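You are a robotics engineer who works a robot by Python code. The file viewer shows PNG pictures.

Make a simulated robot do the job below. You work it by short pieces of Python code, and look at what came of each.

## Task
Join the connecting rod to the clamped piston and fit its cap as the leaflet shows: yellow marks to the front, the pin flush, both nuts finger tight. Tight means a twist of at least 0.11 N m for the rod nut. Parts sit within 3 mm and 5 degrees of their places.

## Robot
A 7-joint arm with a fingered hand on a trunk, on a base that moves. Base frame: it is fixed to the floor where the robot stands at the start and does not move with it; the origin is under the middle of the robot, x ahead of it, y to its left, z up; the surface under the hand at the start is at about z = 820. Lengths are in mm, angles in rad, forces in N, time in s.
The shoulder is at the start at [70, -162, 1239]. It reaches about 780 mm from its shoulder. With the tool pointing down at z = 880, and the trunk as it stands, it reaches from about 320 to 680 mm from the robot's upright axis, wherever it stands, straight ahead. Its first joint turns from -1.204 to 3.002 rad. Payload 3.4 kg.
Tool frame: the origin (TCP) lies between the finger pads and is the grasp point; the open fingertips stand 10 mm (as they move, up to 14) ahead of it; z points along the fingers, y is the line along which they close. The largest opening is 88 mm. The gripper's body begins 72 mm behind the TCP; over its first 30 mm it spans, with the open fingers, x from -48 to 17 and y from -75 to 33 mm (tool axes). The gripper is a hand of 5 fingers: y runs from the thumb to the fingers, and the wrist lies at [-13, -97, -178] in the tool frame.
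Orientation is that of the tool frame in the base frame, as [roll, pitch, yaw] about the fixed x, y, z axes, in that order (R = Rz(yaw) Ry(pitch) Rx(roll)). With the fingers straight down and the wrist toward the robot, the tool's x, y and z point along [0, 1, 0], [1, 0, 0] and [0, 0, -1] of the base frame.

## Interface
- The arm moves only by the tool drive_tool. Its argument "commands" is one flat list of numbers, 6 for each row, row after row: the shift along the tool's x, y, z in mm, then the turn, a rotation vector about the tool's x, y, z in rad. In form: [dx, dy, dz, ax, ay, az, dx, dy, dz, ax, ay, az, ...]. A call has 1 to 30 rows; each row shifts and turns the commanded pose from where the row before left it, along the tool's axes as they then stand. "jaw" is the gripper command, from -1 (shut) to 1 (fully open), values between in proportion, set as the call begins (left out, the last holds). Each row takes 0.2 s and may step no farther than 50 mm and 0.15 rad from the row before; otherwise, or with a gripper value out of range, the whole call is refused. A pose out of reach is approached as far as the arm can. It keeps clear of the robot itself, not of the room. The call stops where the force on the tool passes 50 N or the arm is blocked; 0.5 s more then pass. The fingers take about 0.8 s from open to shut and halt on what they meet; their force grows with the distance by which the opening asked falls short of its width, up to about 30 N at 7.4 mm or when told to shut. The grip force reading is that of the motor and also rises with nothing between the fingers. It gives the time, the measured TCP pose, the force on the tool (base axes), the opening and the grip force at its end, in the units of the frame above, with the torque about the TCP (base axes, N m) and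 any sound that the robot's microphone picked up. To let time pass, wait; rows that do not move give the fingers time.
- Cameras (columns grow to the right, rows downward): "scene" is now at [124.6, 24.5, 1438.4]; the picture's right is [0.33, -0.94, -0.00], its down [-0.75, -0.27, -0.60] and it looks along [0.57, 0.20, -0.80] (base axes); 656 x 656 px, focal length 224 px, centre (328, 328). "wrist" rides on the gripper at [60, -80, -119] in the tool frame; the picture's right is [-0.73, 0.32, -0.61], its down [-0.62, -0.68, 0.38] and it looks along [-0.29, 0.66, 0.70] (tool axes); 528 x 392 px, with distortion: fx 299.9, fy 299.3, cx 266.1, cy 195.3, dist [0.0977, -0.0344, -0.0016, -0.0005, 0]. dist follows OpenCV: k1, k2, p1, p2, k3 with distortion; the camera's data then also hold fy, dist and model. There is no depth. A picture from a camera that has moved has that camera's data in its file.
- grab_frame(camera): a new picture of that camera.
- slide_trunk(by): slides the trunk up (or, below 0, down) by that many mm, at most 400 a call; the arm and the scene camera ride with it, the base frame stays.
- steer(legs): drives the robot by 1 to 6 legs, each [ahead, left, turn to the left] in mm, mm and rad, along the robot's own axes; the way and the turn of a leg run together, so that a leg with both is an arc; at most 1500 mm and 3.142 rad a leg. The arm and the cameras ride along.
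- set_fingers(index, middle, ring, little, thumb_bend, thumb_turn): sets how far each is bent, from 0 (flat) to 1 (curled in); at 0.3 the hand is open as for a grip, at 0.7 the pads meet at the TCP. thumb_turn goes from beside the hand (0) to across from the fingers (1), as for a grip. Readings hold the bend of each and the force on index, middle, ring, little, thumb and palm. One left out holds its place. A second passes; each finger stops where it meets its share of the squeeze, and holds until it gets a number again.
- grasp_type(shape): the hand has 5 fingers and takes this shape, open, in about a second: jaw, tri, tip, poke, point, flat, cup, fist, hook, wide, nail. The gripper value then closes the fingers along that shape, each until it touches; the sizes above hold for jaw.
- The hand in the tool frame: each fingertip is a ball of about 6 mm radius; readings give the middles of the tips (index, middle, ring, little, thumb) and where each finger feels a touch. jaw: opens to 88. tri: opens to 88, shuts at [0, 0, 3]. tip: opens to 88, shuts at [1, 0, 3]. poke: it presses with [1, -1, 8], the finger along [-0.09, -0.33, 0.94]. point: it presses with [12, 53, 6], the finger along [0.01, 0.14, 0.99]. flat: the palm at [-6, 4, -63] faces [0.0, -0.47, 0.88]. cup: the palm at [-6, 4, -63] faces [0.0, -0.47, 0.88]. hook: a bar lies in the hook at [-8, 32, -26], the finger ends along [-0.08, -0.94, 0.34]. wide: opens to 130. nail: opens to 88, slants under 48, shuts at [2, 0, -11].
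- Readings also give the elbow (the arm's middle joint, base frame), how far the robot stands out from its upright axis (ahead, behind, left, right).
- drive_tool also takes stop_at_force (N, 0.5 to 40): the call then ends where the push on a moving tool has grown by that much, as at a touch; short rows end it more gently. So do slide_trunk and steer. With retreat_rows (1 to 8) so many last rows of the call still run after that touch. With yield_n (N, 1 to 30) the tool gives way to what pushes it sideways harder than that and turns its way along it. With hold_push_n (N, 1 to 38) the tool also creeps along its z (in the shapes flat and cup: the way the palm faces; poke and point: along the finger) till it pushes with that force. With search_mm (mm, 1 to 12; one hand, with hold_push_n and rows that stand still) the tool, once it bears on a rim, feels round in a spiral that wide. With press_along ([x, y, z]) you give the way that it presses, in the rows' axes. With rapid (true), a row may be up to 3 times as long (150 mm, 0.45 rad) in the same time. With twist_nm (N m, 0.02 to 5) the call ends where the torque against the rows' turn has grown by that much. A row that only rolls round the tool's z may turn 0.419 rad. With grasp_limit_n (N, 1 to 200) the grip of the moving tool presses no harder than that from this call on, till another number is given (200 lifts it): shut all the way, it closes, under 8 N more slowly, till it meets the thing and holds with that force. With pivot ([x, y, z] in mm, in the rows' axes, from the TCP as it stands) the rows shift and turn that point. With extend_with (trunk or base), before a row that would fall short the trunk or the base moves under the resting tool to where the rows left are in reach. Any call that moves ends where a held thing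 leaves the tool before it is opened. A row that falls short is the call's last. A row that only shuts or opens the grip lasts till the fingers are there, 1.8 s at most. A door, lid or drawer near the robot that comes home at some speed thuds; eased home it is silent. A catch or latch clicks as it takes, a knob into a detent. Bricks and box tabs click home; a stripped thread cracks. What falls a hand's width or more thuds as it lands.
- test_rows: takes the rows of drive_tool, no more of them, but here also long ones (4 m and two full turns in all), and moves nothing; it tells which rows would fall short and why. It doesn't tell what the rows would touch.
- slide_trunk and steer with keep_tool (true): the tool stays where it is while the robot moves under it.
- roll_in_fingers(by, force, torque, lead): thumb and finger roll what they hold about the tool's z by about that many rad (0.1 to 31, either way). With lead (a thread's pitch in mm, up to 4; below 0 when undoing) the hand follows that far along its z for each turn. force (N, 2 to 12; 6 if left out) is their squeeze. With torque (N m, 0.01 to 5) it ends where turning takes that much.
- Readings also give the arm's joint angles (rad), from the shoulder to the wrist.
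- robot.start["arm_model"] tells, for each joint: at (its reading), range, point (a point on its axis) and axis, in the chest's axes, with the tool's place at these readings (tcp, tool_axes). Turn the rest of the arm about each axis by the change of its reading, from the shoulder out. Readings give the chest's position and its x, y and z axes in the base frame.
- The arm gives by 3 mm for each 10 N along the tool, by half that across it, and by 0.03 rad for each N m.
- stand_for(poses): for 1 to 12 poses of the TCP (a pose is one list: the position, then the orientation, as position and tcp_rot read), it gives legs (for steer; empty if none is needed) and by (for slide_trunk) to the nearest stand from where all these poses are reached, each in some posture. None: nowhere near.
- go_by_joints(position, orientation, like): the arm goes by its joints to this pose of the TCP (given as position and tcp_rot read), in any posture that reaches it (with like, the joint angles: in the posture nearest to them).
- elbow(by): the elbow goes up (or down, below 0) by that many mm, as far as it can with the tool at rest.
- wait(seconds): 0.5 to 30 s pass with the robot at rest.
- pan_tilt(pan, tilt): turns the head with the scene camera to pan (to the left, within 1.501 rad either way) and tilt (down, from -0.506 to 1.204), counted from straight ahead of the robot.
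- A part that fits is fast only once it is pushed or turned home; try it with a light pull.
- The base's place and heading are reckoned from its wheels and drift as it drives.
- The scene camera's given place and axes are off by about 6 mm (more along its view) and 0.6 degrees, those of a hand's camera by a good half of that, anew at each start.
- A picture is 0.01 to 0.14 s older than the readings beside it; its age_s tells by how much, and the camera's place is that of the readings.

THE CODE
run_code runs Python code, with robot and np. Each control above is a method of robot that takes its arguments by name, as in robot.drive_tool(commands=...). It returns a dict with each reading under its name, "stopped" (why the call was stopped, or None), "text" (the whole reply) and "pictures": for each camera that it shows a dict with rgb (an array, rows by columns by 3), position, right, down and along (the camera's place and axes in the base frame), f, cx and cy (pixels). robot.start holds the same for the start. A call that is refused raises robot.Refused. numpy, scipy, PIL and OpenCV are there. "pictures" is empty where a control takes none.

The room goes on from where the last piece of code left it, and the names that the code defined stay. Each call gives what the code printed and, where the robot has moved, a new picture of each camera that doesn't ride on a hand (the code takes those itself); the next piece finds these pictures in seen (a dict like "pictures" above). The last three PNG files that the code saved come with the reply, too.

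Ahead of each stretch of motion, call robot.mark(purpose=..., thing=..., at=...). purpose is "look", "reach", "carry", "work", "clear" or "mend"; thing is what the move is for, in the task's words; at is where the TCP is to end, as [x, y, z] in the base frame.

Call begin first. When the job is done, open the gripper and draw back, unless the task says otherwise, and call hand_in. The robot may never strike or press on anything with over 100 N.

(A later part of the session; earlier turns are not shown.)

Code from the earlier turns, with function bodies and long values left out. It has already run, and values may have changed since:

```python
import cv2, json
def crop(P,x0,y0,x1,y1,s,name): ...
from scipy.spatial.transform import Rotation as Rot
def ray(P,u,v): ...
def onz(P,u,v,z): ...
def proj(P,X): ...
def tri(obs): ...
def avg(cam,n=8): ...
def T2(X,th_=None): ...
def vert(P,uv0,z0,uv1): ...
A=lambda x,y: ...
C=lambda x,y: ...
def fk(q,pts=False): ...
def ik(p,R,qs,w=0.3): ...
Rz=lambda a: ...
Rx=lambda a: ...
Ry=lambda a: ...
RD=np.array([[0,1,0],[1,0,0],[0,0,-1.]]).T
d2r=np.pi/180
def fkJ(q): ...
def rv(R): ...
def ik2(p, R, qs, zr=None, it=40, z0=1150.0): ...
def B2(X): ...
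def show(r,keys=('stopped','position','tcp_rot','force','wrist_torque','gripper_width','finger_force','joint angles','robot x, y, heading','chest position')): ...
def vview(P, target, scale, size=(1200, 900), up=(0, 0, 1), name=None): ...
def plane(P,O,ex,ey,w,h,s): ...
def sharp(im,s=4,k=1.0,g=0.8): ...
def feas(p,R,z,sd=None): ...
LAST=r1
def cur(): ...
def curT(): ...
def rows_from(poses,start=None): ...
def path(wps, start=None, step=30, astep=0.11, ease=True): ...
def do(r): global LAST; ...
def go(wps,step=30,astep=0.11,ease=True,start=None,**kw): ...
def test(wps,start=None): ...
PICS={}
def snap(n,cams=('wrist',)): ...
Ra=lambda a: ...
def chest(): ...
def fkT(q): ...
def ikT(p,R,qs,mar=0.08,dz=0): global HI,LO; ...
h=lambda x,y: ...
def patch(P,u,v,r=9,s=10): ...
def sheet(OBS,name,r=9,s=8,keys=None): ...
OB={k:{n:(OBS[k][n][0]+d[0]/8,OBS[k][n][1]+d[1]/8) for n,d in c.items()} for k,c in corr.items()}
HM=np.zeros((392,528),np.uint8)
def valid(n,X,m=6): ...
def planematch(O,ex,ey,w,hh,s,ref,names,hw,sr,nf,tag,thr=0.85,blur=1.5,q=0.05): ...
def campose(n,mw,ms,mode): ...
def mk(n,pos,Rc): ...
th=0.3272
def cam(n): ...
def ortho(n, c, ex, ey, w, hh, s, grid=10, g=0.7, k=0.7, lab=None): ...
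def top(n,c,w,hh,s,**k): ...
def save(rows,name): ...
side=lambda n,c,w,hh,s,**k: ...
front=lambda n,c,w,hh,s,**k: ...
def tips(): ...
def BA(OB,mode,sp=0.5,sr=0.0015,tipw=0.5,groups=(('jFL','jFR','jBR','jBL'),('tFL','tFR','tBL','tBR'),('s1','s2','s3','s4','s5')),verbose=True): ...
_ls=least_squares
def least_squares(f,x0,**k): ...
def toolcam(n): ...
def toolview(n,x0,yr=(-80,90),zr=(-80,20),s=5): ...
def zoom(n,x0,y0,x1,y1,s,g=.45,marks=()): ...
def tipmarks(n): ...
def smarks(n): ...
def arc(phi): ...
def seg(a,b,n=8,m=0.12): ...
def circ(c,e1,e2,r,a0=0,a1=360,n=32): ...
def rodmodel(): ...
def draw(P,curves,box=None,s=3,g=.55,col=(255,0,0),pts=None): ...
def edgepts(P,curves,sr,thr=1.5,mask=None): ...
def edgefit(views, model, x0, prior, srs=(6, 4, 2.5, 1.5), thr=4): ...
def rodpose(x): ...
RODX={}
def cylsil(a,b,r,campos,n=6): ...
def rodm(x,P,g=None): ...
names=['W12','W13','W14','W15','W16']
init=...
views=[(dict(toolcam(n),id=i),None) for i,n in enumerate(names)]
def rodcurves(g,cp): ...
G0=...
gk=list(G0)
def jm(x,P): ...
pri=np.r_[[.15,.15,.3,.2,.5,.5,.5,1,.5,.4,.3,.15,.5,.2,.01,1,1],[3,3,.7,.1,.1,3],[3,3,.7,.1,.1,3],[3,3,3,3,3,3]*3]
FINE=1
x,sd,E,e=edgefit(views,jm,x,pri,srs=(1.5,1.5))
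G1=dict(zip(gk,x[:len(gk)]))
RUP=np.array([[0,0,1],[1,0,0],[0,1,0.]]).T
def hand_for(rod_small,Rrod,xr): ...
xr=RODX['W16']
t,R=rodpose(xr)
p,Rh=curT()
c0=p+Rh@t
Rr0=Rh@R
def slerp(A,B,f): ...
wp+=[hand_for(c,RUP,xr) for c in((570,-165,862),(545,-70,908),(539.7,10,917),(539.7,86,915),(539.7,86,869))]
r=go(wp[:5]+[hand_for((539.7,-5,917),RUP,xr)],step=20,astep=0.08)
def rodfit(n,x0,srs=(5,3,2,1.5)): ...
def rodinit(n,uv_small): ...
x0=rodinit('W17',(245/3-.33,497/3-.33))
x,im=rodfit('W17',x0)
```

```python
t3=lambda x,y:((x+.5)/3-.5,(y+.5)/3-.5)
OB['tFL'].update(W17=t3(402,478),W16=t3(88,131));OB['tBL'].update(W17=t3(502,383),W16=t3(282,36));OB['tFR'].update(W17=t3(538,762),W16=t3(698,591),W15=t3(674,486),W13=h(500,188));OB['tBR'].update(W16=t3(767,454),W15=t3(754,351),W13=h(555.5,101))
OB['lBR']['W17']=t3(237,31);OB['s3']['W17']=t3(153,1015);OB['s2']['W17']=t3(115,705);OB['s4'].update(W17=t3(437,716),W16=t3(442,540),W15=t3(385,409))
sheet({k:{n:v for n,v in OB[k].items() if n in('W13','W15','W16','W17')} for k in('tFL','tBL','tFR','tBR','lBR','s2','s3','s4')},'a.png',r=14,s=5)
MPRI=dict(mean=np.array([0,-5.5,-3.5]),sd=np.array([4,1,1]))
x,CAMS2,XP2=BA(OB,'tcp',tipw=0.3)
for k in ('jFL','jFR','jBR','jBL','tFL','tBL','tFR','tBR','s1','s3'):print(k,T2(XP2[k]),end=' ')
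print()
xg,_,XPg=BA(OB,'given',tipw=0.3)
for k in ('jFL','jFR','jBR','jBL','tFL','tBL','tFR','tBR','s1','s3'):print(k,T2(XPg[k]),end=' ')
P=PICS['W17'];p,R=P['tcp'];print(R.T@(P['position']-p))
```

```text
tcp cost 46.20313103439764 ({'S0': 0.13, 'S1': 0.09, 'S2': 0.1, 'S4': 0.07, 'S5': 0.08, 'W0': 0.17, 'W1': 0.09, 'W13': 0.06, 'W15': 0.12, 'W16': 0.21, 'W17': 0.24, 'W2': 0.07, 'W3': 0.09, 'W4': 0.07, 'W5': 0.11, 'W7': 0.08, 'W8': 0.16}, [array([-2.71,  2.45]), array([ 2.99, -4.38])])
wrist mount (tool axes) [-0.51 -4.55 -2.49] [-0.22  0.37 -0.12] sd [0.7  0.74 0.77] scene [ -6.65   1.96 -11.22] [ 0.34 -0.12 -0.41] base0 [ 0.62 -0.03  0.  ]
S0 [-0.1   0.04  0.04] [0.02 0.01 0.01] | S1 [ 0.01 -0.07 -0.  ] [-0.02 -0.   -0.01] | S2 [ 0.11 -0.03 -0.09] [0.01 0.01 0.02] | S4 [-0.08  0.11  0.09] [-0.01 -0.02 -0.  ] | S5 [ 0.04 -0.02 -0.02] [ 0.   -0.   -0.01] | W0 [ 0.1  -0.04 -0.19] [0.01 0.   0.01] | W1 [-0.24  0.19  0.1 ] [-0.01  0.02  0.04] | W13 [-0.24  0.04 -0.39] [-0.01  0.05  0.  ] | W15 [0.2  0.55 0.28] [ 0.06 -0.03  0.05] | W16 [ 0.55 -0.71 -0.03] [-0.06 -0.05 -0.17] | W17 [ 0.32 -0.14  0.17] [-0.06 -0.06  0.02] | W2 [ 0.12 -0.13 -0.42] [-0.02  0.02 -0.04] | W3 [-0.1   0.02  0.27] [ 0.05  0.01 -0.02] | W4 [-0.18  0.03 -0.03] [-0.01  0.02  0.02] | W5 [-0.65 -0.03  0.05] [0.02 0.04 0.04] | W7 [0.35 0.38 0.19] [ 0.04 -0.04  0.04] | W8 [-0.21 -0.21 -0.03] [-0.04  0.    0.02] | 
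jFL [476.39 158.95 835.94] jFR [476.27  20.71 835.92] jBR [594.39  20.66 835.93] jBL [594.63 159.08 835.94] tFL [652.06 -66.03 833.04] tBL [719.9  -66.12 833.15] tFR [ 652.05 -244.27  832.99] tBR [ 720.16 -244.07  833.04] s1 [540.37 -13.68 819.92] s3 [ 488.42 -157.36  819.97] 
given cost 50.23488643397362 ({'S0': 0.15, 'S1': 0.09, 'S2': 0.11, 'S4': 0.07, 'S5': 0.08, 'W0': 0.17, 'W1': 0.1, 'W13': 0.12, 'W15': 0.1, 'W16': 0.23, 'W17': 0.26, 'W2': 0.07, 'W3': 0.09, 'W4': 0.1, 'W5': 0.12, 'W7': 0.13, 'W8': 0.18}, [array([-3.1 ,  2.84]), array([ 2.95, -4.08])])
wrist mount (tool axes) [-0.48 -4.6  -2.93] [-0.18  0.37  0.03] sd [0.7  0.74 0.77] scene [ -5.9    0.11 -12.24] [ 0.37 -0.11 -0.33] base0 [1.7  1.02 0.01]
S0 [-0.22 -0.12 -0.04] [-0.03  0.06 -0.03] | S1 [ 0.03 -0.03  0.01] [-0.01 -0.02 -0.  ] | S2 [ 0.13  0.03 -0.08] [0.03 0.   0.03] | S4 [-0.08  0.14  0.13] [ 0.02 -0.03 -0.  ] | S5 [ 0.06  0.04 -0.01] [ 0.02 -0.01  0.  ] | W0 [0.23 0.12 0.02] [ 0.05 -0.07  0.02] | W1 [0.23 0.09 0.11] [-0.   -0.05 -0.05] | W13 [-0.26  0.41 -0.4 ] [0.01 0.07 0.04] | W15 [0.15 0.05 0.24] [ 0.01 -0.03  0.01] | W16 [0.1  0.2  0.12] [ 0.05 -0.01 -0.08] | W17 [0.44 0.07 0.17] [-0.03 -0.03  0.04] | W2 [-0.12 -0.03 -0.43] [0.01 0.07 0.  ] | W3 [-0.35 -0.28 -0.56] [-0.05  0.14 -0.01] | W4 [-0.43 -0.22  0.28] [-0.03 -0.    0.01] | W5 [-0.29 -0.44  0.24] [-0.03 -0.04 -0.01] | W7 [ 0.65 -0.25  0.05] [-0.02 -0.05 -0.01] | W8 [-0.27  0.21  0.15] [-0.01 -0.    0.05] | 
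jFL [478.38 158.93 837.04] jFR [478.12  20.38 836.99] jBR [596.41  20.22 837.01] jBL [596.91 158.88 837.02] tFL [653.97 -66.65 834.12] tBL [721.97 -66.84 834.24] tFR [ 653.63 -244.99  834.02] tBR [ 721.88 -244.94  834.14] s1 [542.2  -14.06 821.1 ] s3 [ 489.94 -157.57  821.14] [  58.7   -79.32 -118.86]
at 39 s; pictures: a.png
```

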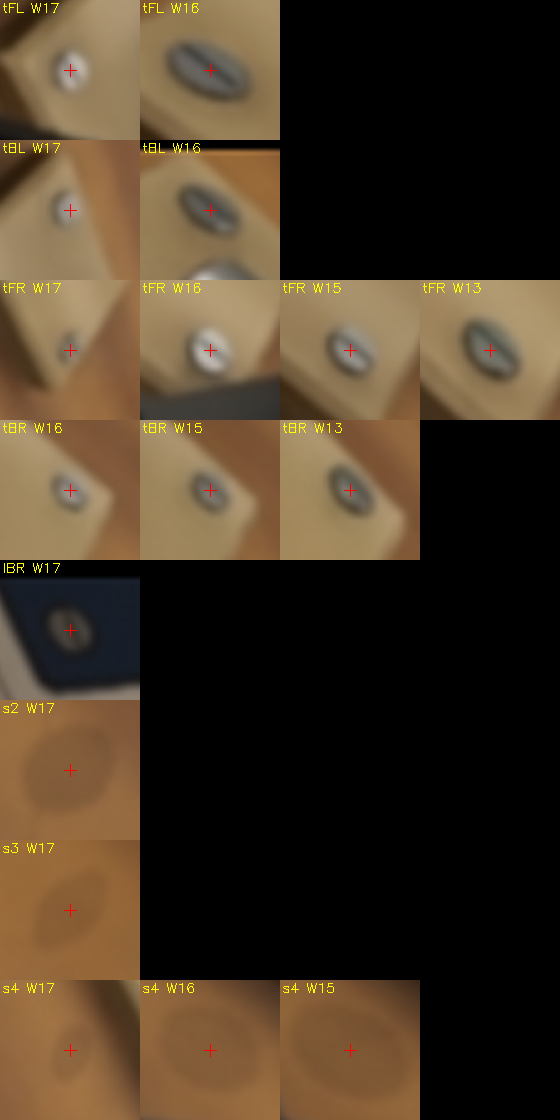

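```python
CAMS,XP=CAMS2,XP2;MW=x[:6];MS=x[6:12]
J0=dict(uc=540.4,vc=85.1,za=971.2,gi=24.7,go=39.7,ve=12,ha=10,zw=887.3,wo=35,wi=29,zb=869.4,bi=12,rb=15,rbore=9.6,rch=11.3,yaw=0.);jk=list(J0)
def jigcurves(g,P):
    n=P.get('name','');uc,vc=0,0;M=[];U,V,Z=np.eye(3);cp=P['position']-[g['uc'],g['vc'],0]
    for s in(1,-1):
        a,b=sorted((s*g['gi'],s*g['go']));ve=-g['ve']
        M+=[seg((a,ve,g['za']),(a,55,g['za']),10),seg((b,ve,g['za']),(b,55,g['za']),10),seg((a,ve,g['za']),(b,ve,g['za']),4,.2),seg((a,ve,g['za']-g['ha']),(a,50,g['za']-g['ha']),10),seg((a,ve,g['za']),(a,ve,g['za']-g['ha']),3,.3)]
    if n in('W3','W4','W1'):
        u0,u1={'W3':(-10,4),'W4':(-8,11),'W1':(6,13)}[n]
        M+=[seg((u0,s*w,g['zw']),(u1,s*w,g['zw']),5,0) for s in(1,-1) for w in(g['wo'],g['wi'])]
    if n=='W3': M+=[circ((0,s*g['bi'],g['zb']),U,Z,g['rb'],80,190,8) for s in(1,-1)]
    if n=='W4': M+=[circ((0,g['bi'],g['zb']),U,Z,g['rbore'],0,350,24),circ((0,-g['bi'],g['zb']),U,Z,g['rb'],70,150,8),circ((0,-g['wo'],g['zb']),U,Z,g['rch'],20,260,16)]
    R=Rz(g['yaw']*d2r);return [c@R.T+[g['uc'],g['vc'],0] for c in M]
jn=['W1','W2','W3','W4','W17'];jv=[(dict(cam(n),name=n),HM) for n in jn]
x,sd,E,e=edgefit(jv,lambda x,P:jigcurves(dict(zip(jk,x)),P),[J0[k] for k in jk],[2,2,2,1,1,2,2,2,1,1,2,1,1,1,1,.3],srs=(2.5,2,1.5))
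J1=dict(zip(jk,x));print({k:round(float(v),2) for k,v in J1.items()},sd,e)
save([[draw(jv[2][0],jigcurves(J1,jv[2][0]),(30,30,240,250),4,pts=E[2]),draw(jv[3][0],jigcurves(J1,jv[3][0]),(0,0,210,220),4,pts=E[3])]],'a.png')
save([[draw(jv[4][0],jigcurves(J1,jv[4][0]),(0,0,240,220),4,pts=E[4])]],'b.png')
x,im=rodfit('W17',RODX['W17'])
```

```text
{'uc': 540.75, 'vc': 85.06, 'za': 970.92, 'gi': 24.63, 'go': 39.54, 've': 12.51, 'ha': 10.07, 'zw': 885.78, 'wo': 34.7, 'wi': 29.01, 'zb': 869.3, 'bi': 12.21, 'rb': 12.96, 'rbore': 9.51, 'rch': 9.33, 'yaw': 0.08} [0.07 0.06 0.07 0.06 0.07 0.08 0.12 0.21 0.08 0.1  0.24 0.12 0.55 0.11 0.22 0.07] 0.28097280089279497
W17 [-6.74 11.11  2.66 35.13  0.58  0.65] sd [0.13 0.21 0.33 0.13 0.18 0.15] 0.25 | small end [543.22  14.57 915.98] boss centre [ 541.58   -6.28 1030.69] rot err deg [10.3  -0.81 -0.05]
at 39 s; pictures: a.png, b.png
```

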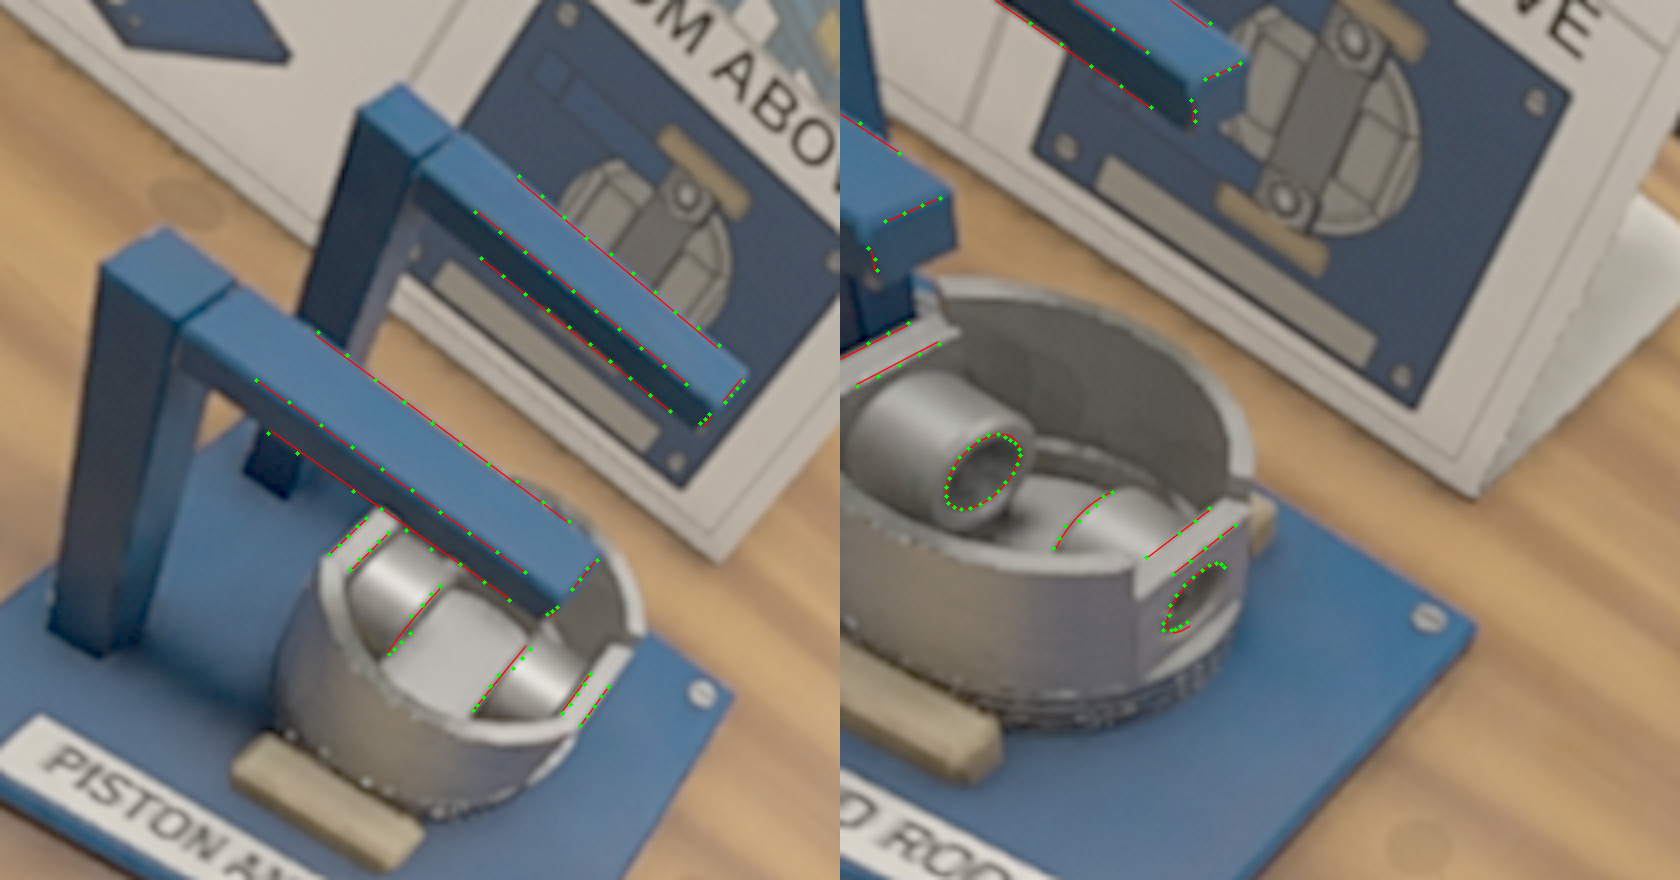

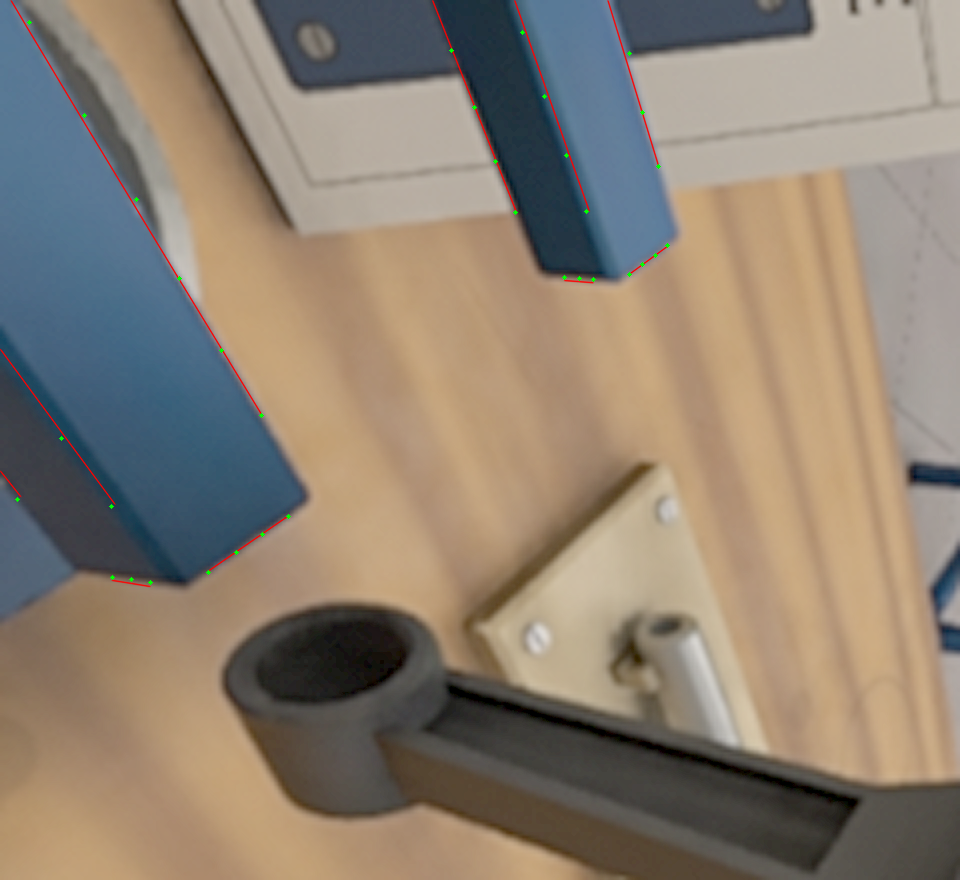

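```python
xr=RODX['W17'];UC,VC=540.75,85.06
for lean in (0,3,5,7):
    Rr=Rx(lean*d2r)@RUP
    print(lean);test([hand_for((UC,VC,908),Rr,xr),hand_for((UC,VC,868),Rr,xr)])
for dz in (0,-40,-80):
  for lean in (0,5):
    print(dz,lean,[ikT(*hand_for((UC,VC,z),Rx(lean*d2r)@RUP,xr),LAST['joint angles'],mar=0.02,dz=dz) for z in (908,868)])
```

```text
0
every row is in reach
fingertips at the last pose, as now bent (base frame): [[537.0, 294.0, 981.0], [525.0, 266.0, 986.0], [550.0, 284.0, 1015.0], [534.0, 278.0, 1036.0], [441.0, 241.0, 980.0]]
3
every row is in reach
fingertips at the last pose, as now bent (base frame): [[539.0, 288.0, 982.0], [527.0, 261.0, 986.0], [552.0, 276.0, 1015.0], [536.0, 270.0, 1036.0], [443.0, 235.0, 980.0]]
5
every row is in reach
fingertips at the last pose, as now bent (base frame): [[540.0, 284.0, 983.0], [528.0, 257.0, 986.0], [554.0, 271.0, 1015.0], [538.0, 264.0, 1036.0], [444.0, 232.0, 980.0]]
7
every row is in reach
fingertips at the last pose, as now bent (base frame): [[541.0, 281.0, 983.0], [530.0, 253.0, 985.0], [555.0, 267.0, 1015.0], [540.0, 259.0, 1036.0], [445.0, 228.0, 980.0]]
0 0 [(array([ 2.34, -0.29, -2.45,  1.74, -1.53,  1.39, -1.81]), np.float64(0.04939630468249226)), (array([ 2.24, -0.32, -2.48,  1.73, -1.59,  1.39, -1.72]), np.float64(0.0635622202702628))]
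0 5 [(array([ 2.33, -0.17, -2.4 ,  1.81, -1.59,  1.39, -1.77]), np.float64(0.011726798717982179)), (array([ 2.23, -0.2 , -2.43,  1.8 , -1.66,  1.39, -1.68]), np.float64(0.015861158947730415))]
-40 0 [(array([ 2.44, -0.26, -2.42,  1.74, -1.47,  1.39, -1.91]), np.float64(0.055175635988414434)), (array([ 2.34, -0.29, -2.45,  1.74, -1.53,  1.39, -1.81]), np.float64(0.049319563675012536))]
-40 5 [(array([ 2.43, -0.15, -2.38,  1.79, -1.53,  1.39, -1.87]), np.float64(0.014072097824676666)), (array([ 2.33, -0.17, -2.4 ,  1.81, -1.59,  1.39, -1.77]), np.float64(0.011703675442803986))]
-80 0 [(array([ 2.53, -0.24, -2.41,  1.71, -1.41,  1.39, -2.02]), np.float64(0.08434954725093263)), (array([ 2.44, -0.26, -2.42,  1.74, -1.47,  1.39, -1.91]), np.float64(0.05508974462406221))]
-80 5 [(array([ 2.52, -0.13, -2.36,  1.76, -1.46,  1.39, -1.98]), np.float64(0.025629438541924288)), (array([ 2.43, -0.15, -2.38,  1.79, -1.53,  1.39, -1.87]), np.float64(0.01404342395753445))]
at 39 s; pictures: scene
```

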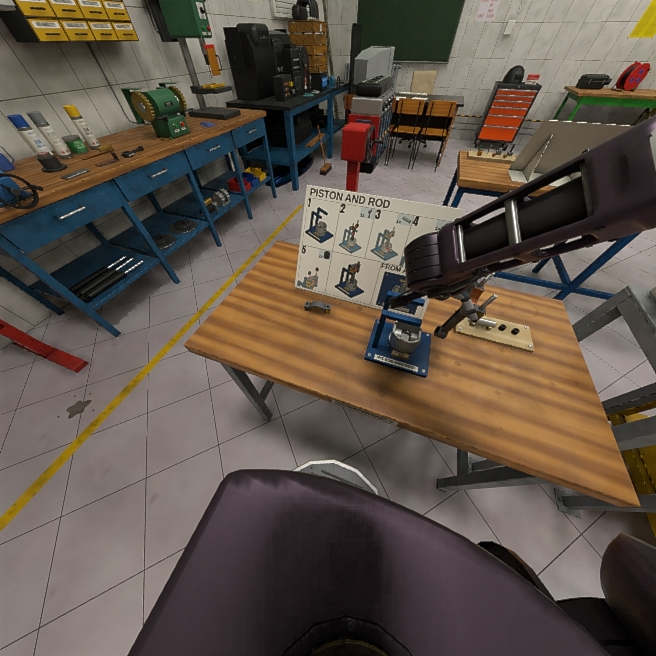

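```python
Rr=Rx(1*d2r)@RUP
r=go([hand_for((UC,50,914),Rx(5*d2r)@RUP,xr),hand_for((UC,VC,906),Rr,xr)],step=16,astep=0.05);print(r['fingertips'])
snap('18',('wrist','scene'));x,im=rodfit('W18',RODX['W17'])
P=dict(cam('W18'),name='W18');im2=draw(P,jigcurves(J1,P),None,3)
save([[cv2.addWeighted(im,.5,im2,.5,0)]],'a.png')
```

```text
stop: None | pos [ 528.72   88.26 1019.8 ] rot(deg vs down) [-53.86  -0.54   0.39] | F [-0.48 -0.16 -5.7 ] T [0.01 0.03 0.02] | w 94.7 gf 17.4 [0.1, 17.1, 0.1, 0.1, 17.5, 0.1] | q [2.327, -0.258, -2.431, 1.754, -1.557, 1.414, -1.789] chest z 1135.9 t 41.1
    touch : [None, [-8.6, 51.0, 3.8], None, None, [-3.6, -29.3, -8.8]]
    joints allow a turn about the tool's z of : [0.0, -1.047]
[[8.1, 72.4, -11.6], [-8.9, 52.8, 2.7], [-28.1, 82.0, -20.6], [-45.3, 65.4, -32.2], [-2.2, -34.8, 4.1]]
W18 [-6.08 11.61  3.02 31.15  0.35  1.25] sd [0.13 0.23 0.38 0.16 0.22 0.16] 0.24 | small end [542.66  92.5  906.85] boss centre [ 540.37   82.35 1022.99] rot err deg [ 5.   -1.11 -0.4 ]
at 41 s; pictures: scene, a.png
```

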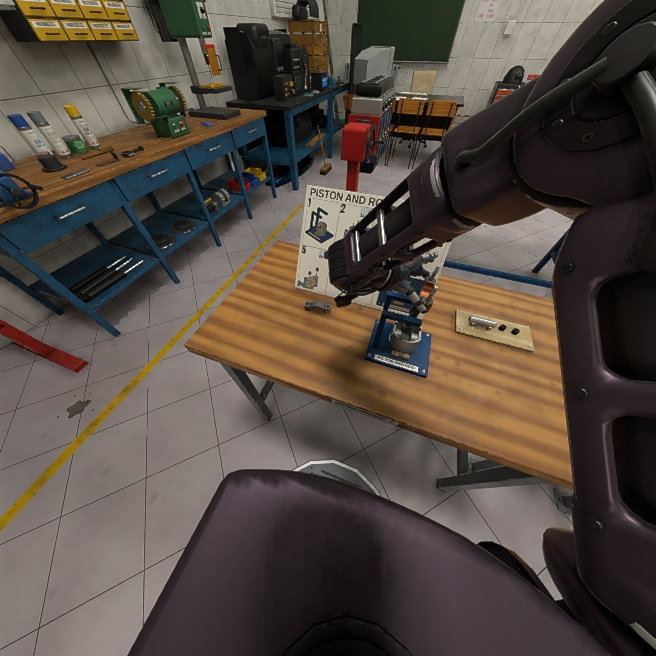

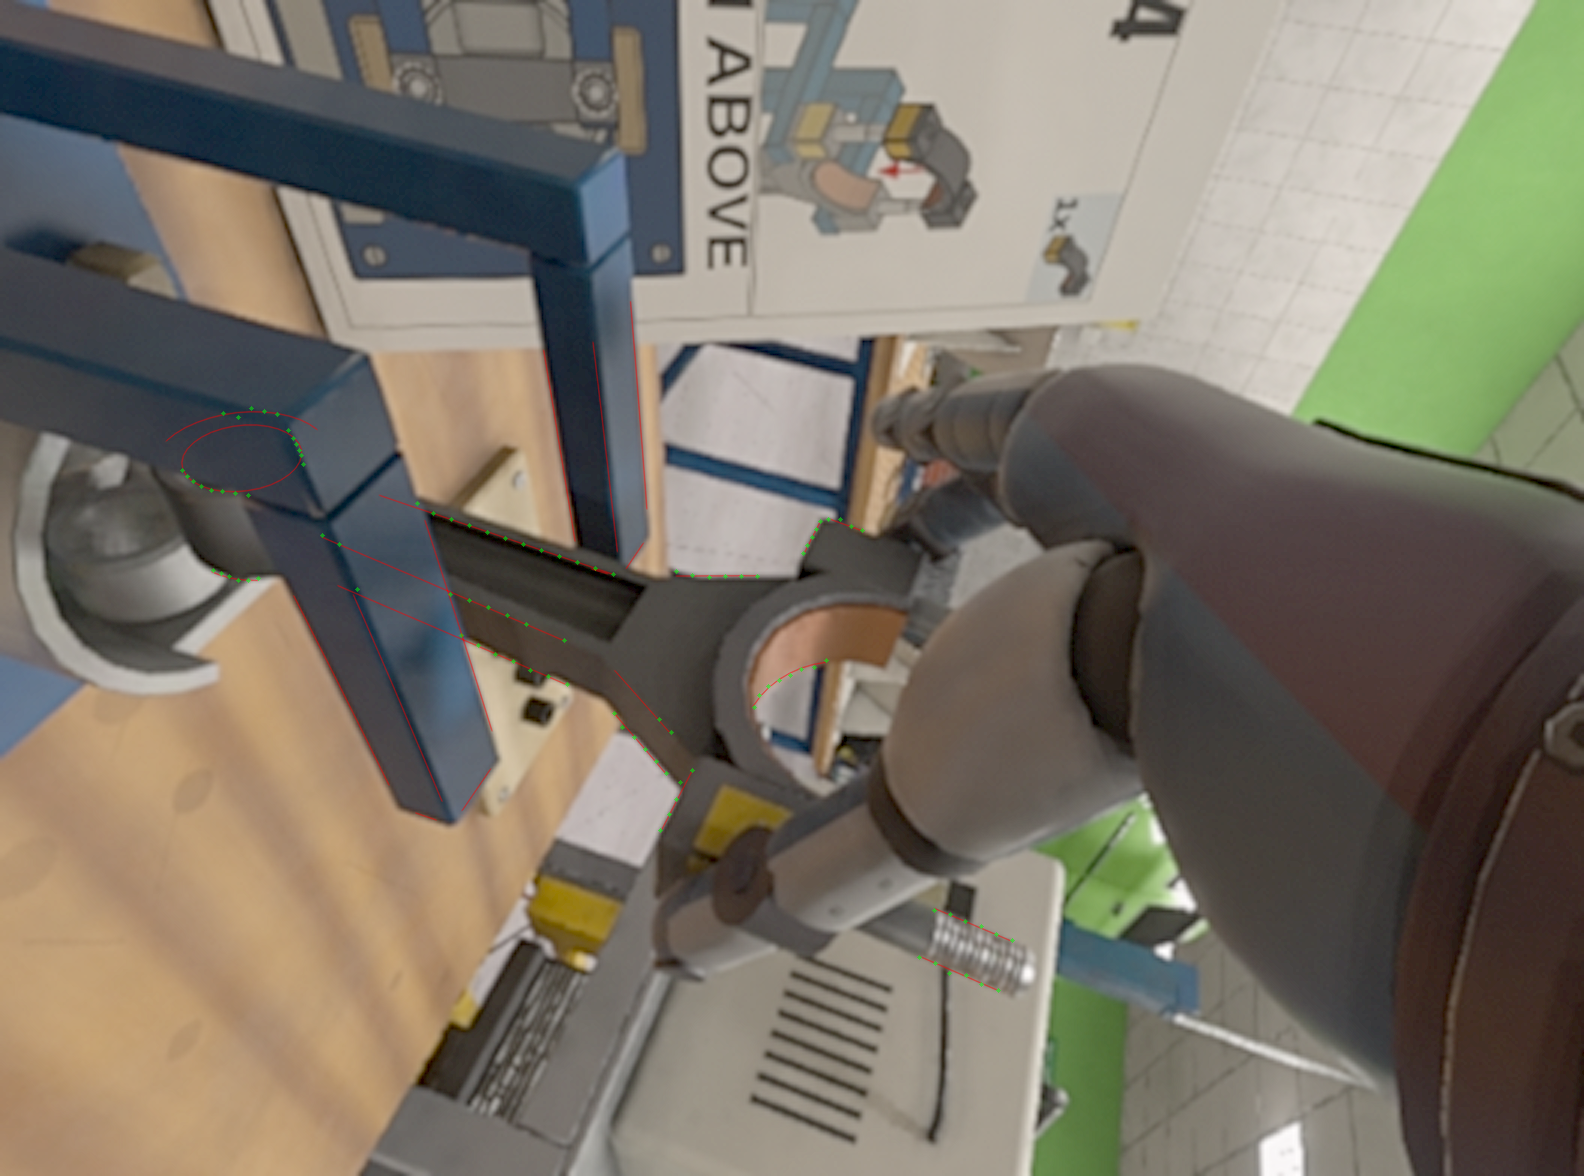

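```python
def box(lo,hi): return np.array([[x,y,z] for x in(lo[0],hi[0]) for y in(lo[1],hi[1]) for z in(lo[2],hi[2])],float)
def jigmask(n,pad=3):
    P=cam(n);m=np.zeros(P['rgb'].shape[:2],np.uint8)
    for lo,hi in(((UC-39.6,VC-12.5,960.8),(UC-24.6,VC+75,971)),((UC-39.6,VC+60,900),(UC-24.6,VC+75,971))):
        uv=proj(P,box(lo,hi));cv2.fillConvexPoly(m,cv2.convexHull(np.round(uv).astype(np.int32)),1)
    return cv2.dilate(m,np.ones((2*pad+1,2*pad+1),np.uint8))
def rodfit(n,x0,srs=(4,3,2,1.5),mask=None,pr=(1.5,1,1,4,1,1)):
    P=toolcam(n)
    x,sd,E,e=edgefit([(P,mask)],lambda x,P:rodm(x,P,G1),x0,pr,srs=srs);RODX[n]=x
    t,R=rodpose(x);p,Rh=PICS[n]['tcp'];p,Rh=Rz(-th)@p,Rz(-th)@Rh
    print(n,x,'sd',sd,round(e,2),'| small end',p+Rh@t,'boss centre',p+Rh@x[:3],'rot err deg',np.degrees(Rot.from_matrix(Rh@R@RUP.T).as_rotvec()))
    return x,draw(P,rodm(x,P,G1),None,3,pts=E[0])
x,im=rodfit('W18',[-6.3,11.2,2.8,31.3,.5,1],srs=(2.5,2,1.5),mask=jigmask('W18'))
def rodworld(n,x):
    t,R=rodpose(x);p,Rh=PICS[n]['tcp'];p,Rh=Rz(-th)@p,Rz(-th)@Rh;return p+Rh@t,Rh@R
def rodwire(c,R):
    X,Y=(1,0,0),(0,1,0);M=[circ((0,0,s*10),X,Y,14) for s in(1,-1)]+[seg((14,-8,s*7),(79,-11,s*7),2,0) for s in(1,-1)]+[seg((128,s*32,0),(163,s*32,0),2,0) for s in(1,-1)]+[np.array([(104,-40,10),(128,-40,10),(128,-40,-10),(104,-40,-10),(104,-40,10)],float)]
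    return [m@R.T+c for m in M]
def pistwire():
    U,V,Z=np.eye(3);return [circ((UC,VC+s*12.2,869.3),U,Z,14,20,200) for s in(1,-1)]
ims=[]
for n,bx in(('17',(420,270,510,360)),('18',(365,270,455,360))):
    ims.append(draw(cam('S'+n),rodwire(*rodworld('W'+n,RODX['W'+n]))+(pistwire() if n=='18' else []),bx,10))
save([ims],'b.png');save([[zoom('S17',420,270,510,360,10,.55),zoom('S18',365,270,455,360,10,.55)]],'c.png');save([[im]],'a.png')
```

```text
W18 [-6.12 11.62  3.09 31.18  0.47  1.4 ] sd [0.16 0.27 0.43 0.21 0.27 0.16] 0.2 | small end [542.82  92.36 906.84] boss centre [ 540.38   82.27 1022.98] rot err deg [ 4.97 -1.18 -0.59]
at 41 s; pictures: b.png, c.png, a.png
```

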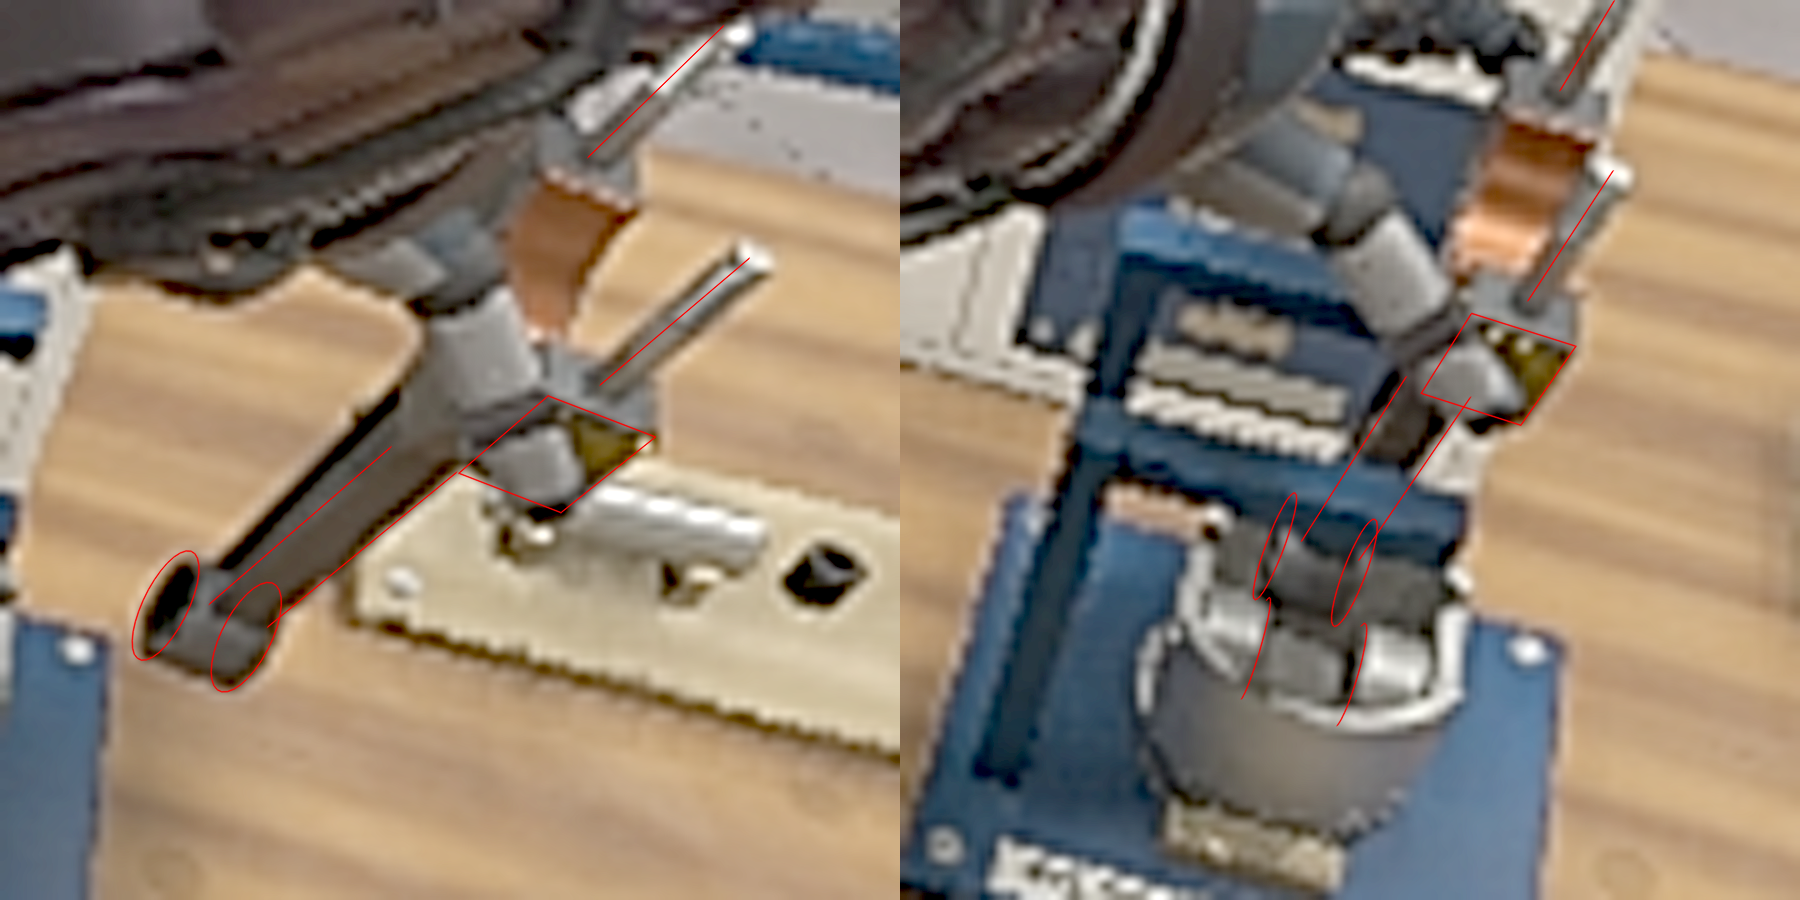

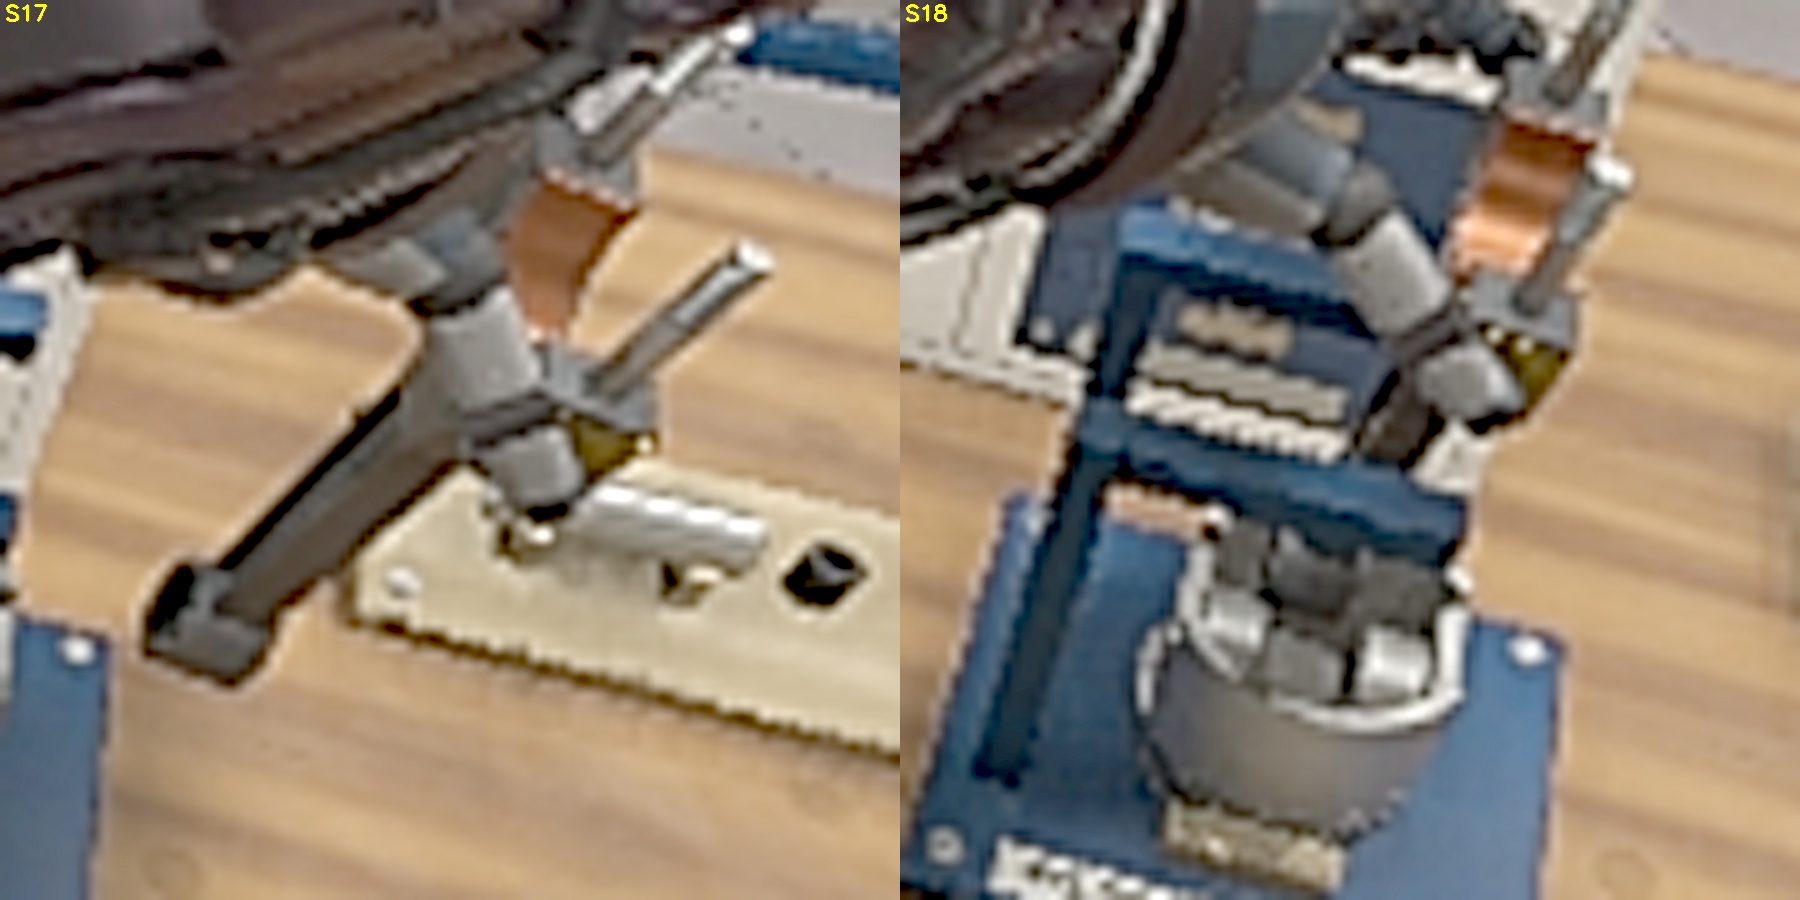

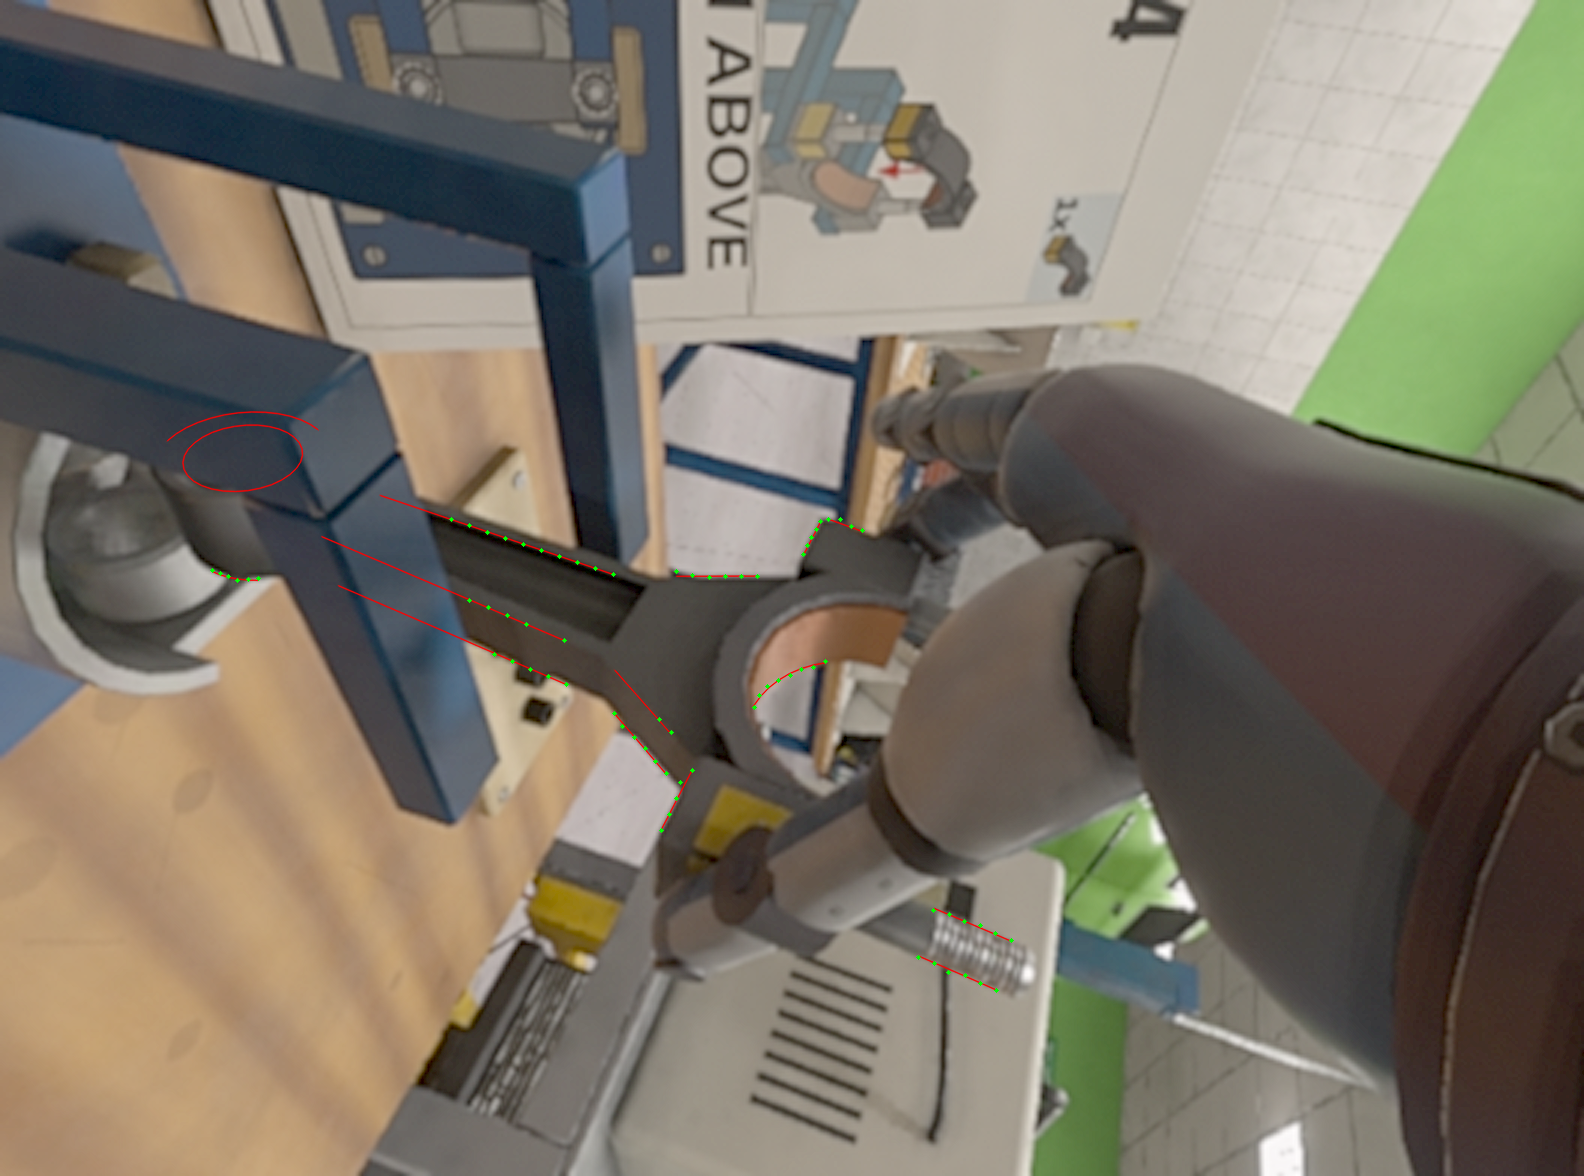

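```python
def move_rod(n,boss,dR=np.eye(3)):
    p,Rh=curT();Rn=dR@Rh;return np.array(boss,float)-Rn@RODX[n][:3],Rn
dR=Rz(0.5*d2r)@Ry(1.1*d2r)
r=go([move_rod('W18',(UC,73.4,1018),dR)],step=5)
snap('19',('wrist',));x,im=rodfit('W19',RODX['W18'],srs=(3,2,1.5),mask=jigmask('W19'))
c,Rr=rodworld('W19',x);bot=c-14*Rr[:,0];print('bottom',bot)
if abs(bot[1]-VC)<1.6:
    r=go([move_rod('W19',(UC,(c+116.6*Rr[:,0])[1]+(VC-bot[1])+0.8,1000))],step=4,stop_at_force=3)
    snap('20',('wrist','scene'));x,im=rodfit('W20',RODX['W19'],srs=(3,2,1.5),mask=jigmask('W20'))
save([[im]],'a.png')
```

```text
stop: None | pos [ 529.36   78.96 1015.3 ] rot(deg vs down) [-54.05   0.33   1.48] | F [ 0.54  0.34 -5.3 ] T [0.03 0.06 0.02] | w 94.7 gf 16.6 [0.1, 17.3, 0.1, 0.1, 17.5, 0.0] | q [2.321, -0.237, -2.445, 1.778, -1.576, 1.396, -1.794] chest z 1135.9 t 42.3
    touch : [None, [-9.0, 51.5, 2.5], None, None, [-2.9, -29.5, -9.2]]
    joints allow a turn about the tool's z of : [0.0, -0.873]
W19 [-6.11 11.55  3.11 30.86  0.73  1.24] sd [0.15 0.2  0.34 0.16 0.2  0.17] 0.22 | small end [540.4   83.44 902.1 ] boss centre [ 541.08   73.08 1018.23] rot err deg [ 5.09  0.34 -0.21]
bottom [540.32  84.68 888.15]
stop: None | pos [530.23  81.2  997.3 ] rot(deg vs down) [-54.05   0.35   1.43] | F [ 0.03 -0.22 -5.5 ] T [-0.01  0.07 -0.01] | w 94.3 gf 17.6 [0.1, 17.3, 0.0, 0.0, 17.5, 0.0] | q [2.264, -0.244, -2.447, 1.768, -1.607, 1.412, -1.758] chest z 1136.0 t 44.0
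    touch : [None, [-9.4, 51.1, 3.0], None, None, [-2.5, -29.6, -9.1]]
    joints allow a turn about the tool's z of : [0.0, -1.047]
W20 [-6.09 11.62  3.13 30.95  0.6   1.26] sd [0.16 0.2  0.36 0.19 0.19 0.17] 0.21 | small end [541.5   85.48 884.05] boss centre [ 542.     75.31 1000.21] rot err deg [ 5.    0.25 -0.16]
at 44 s; pictures: scene, a.png
```

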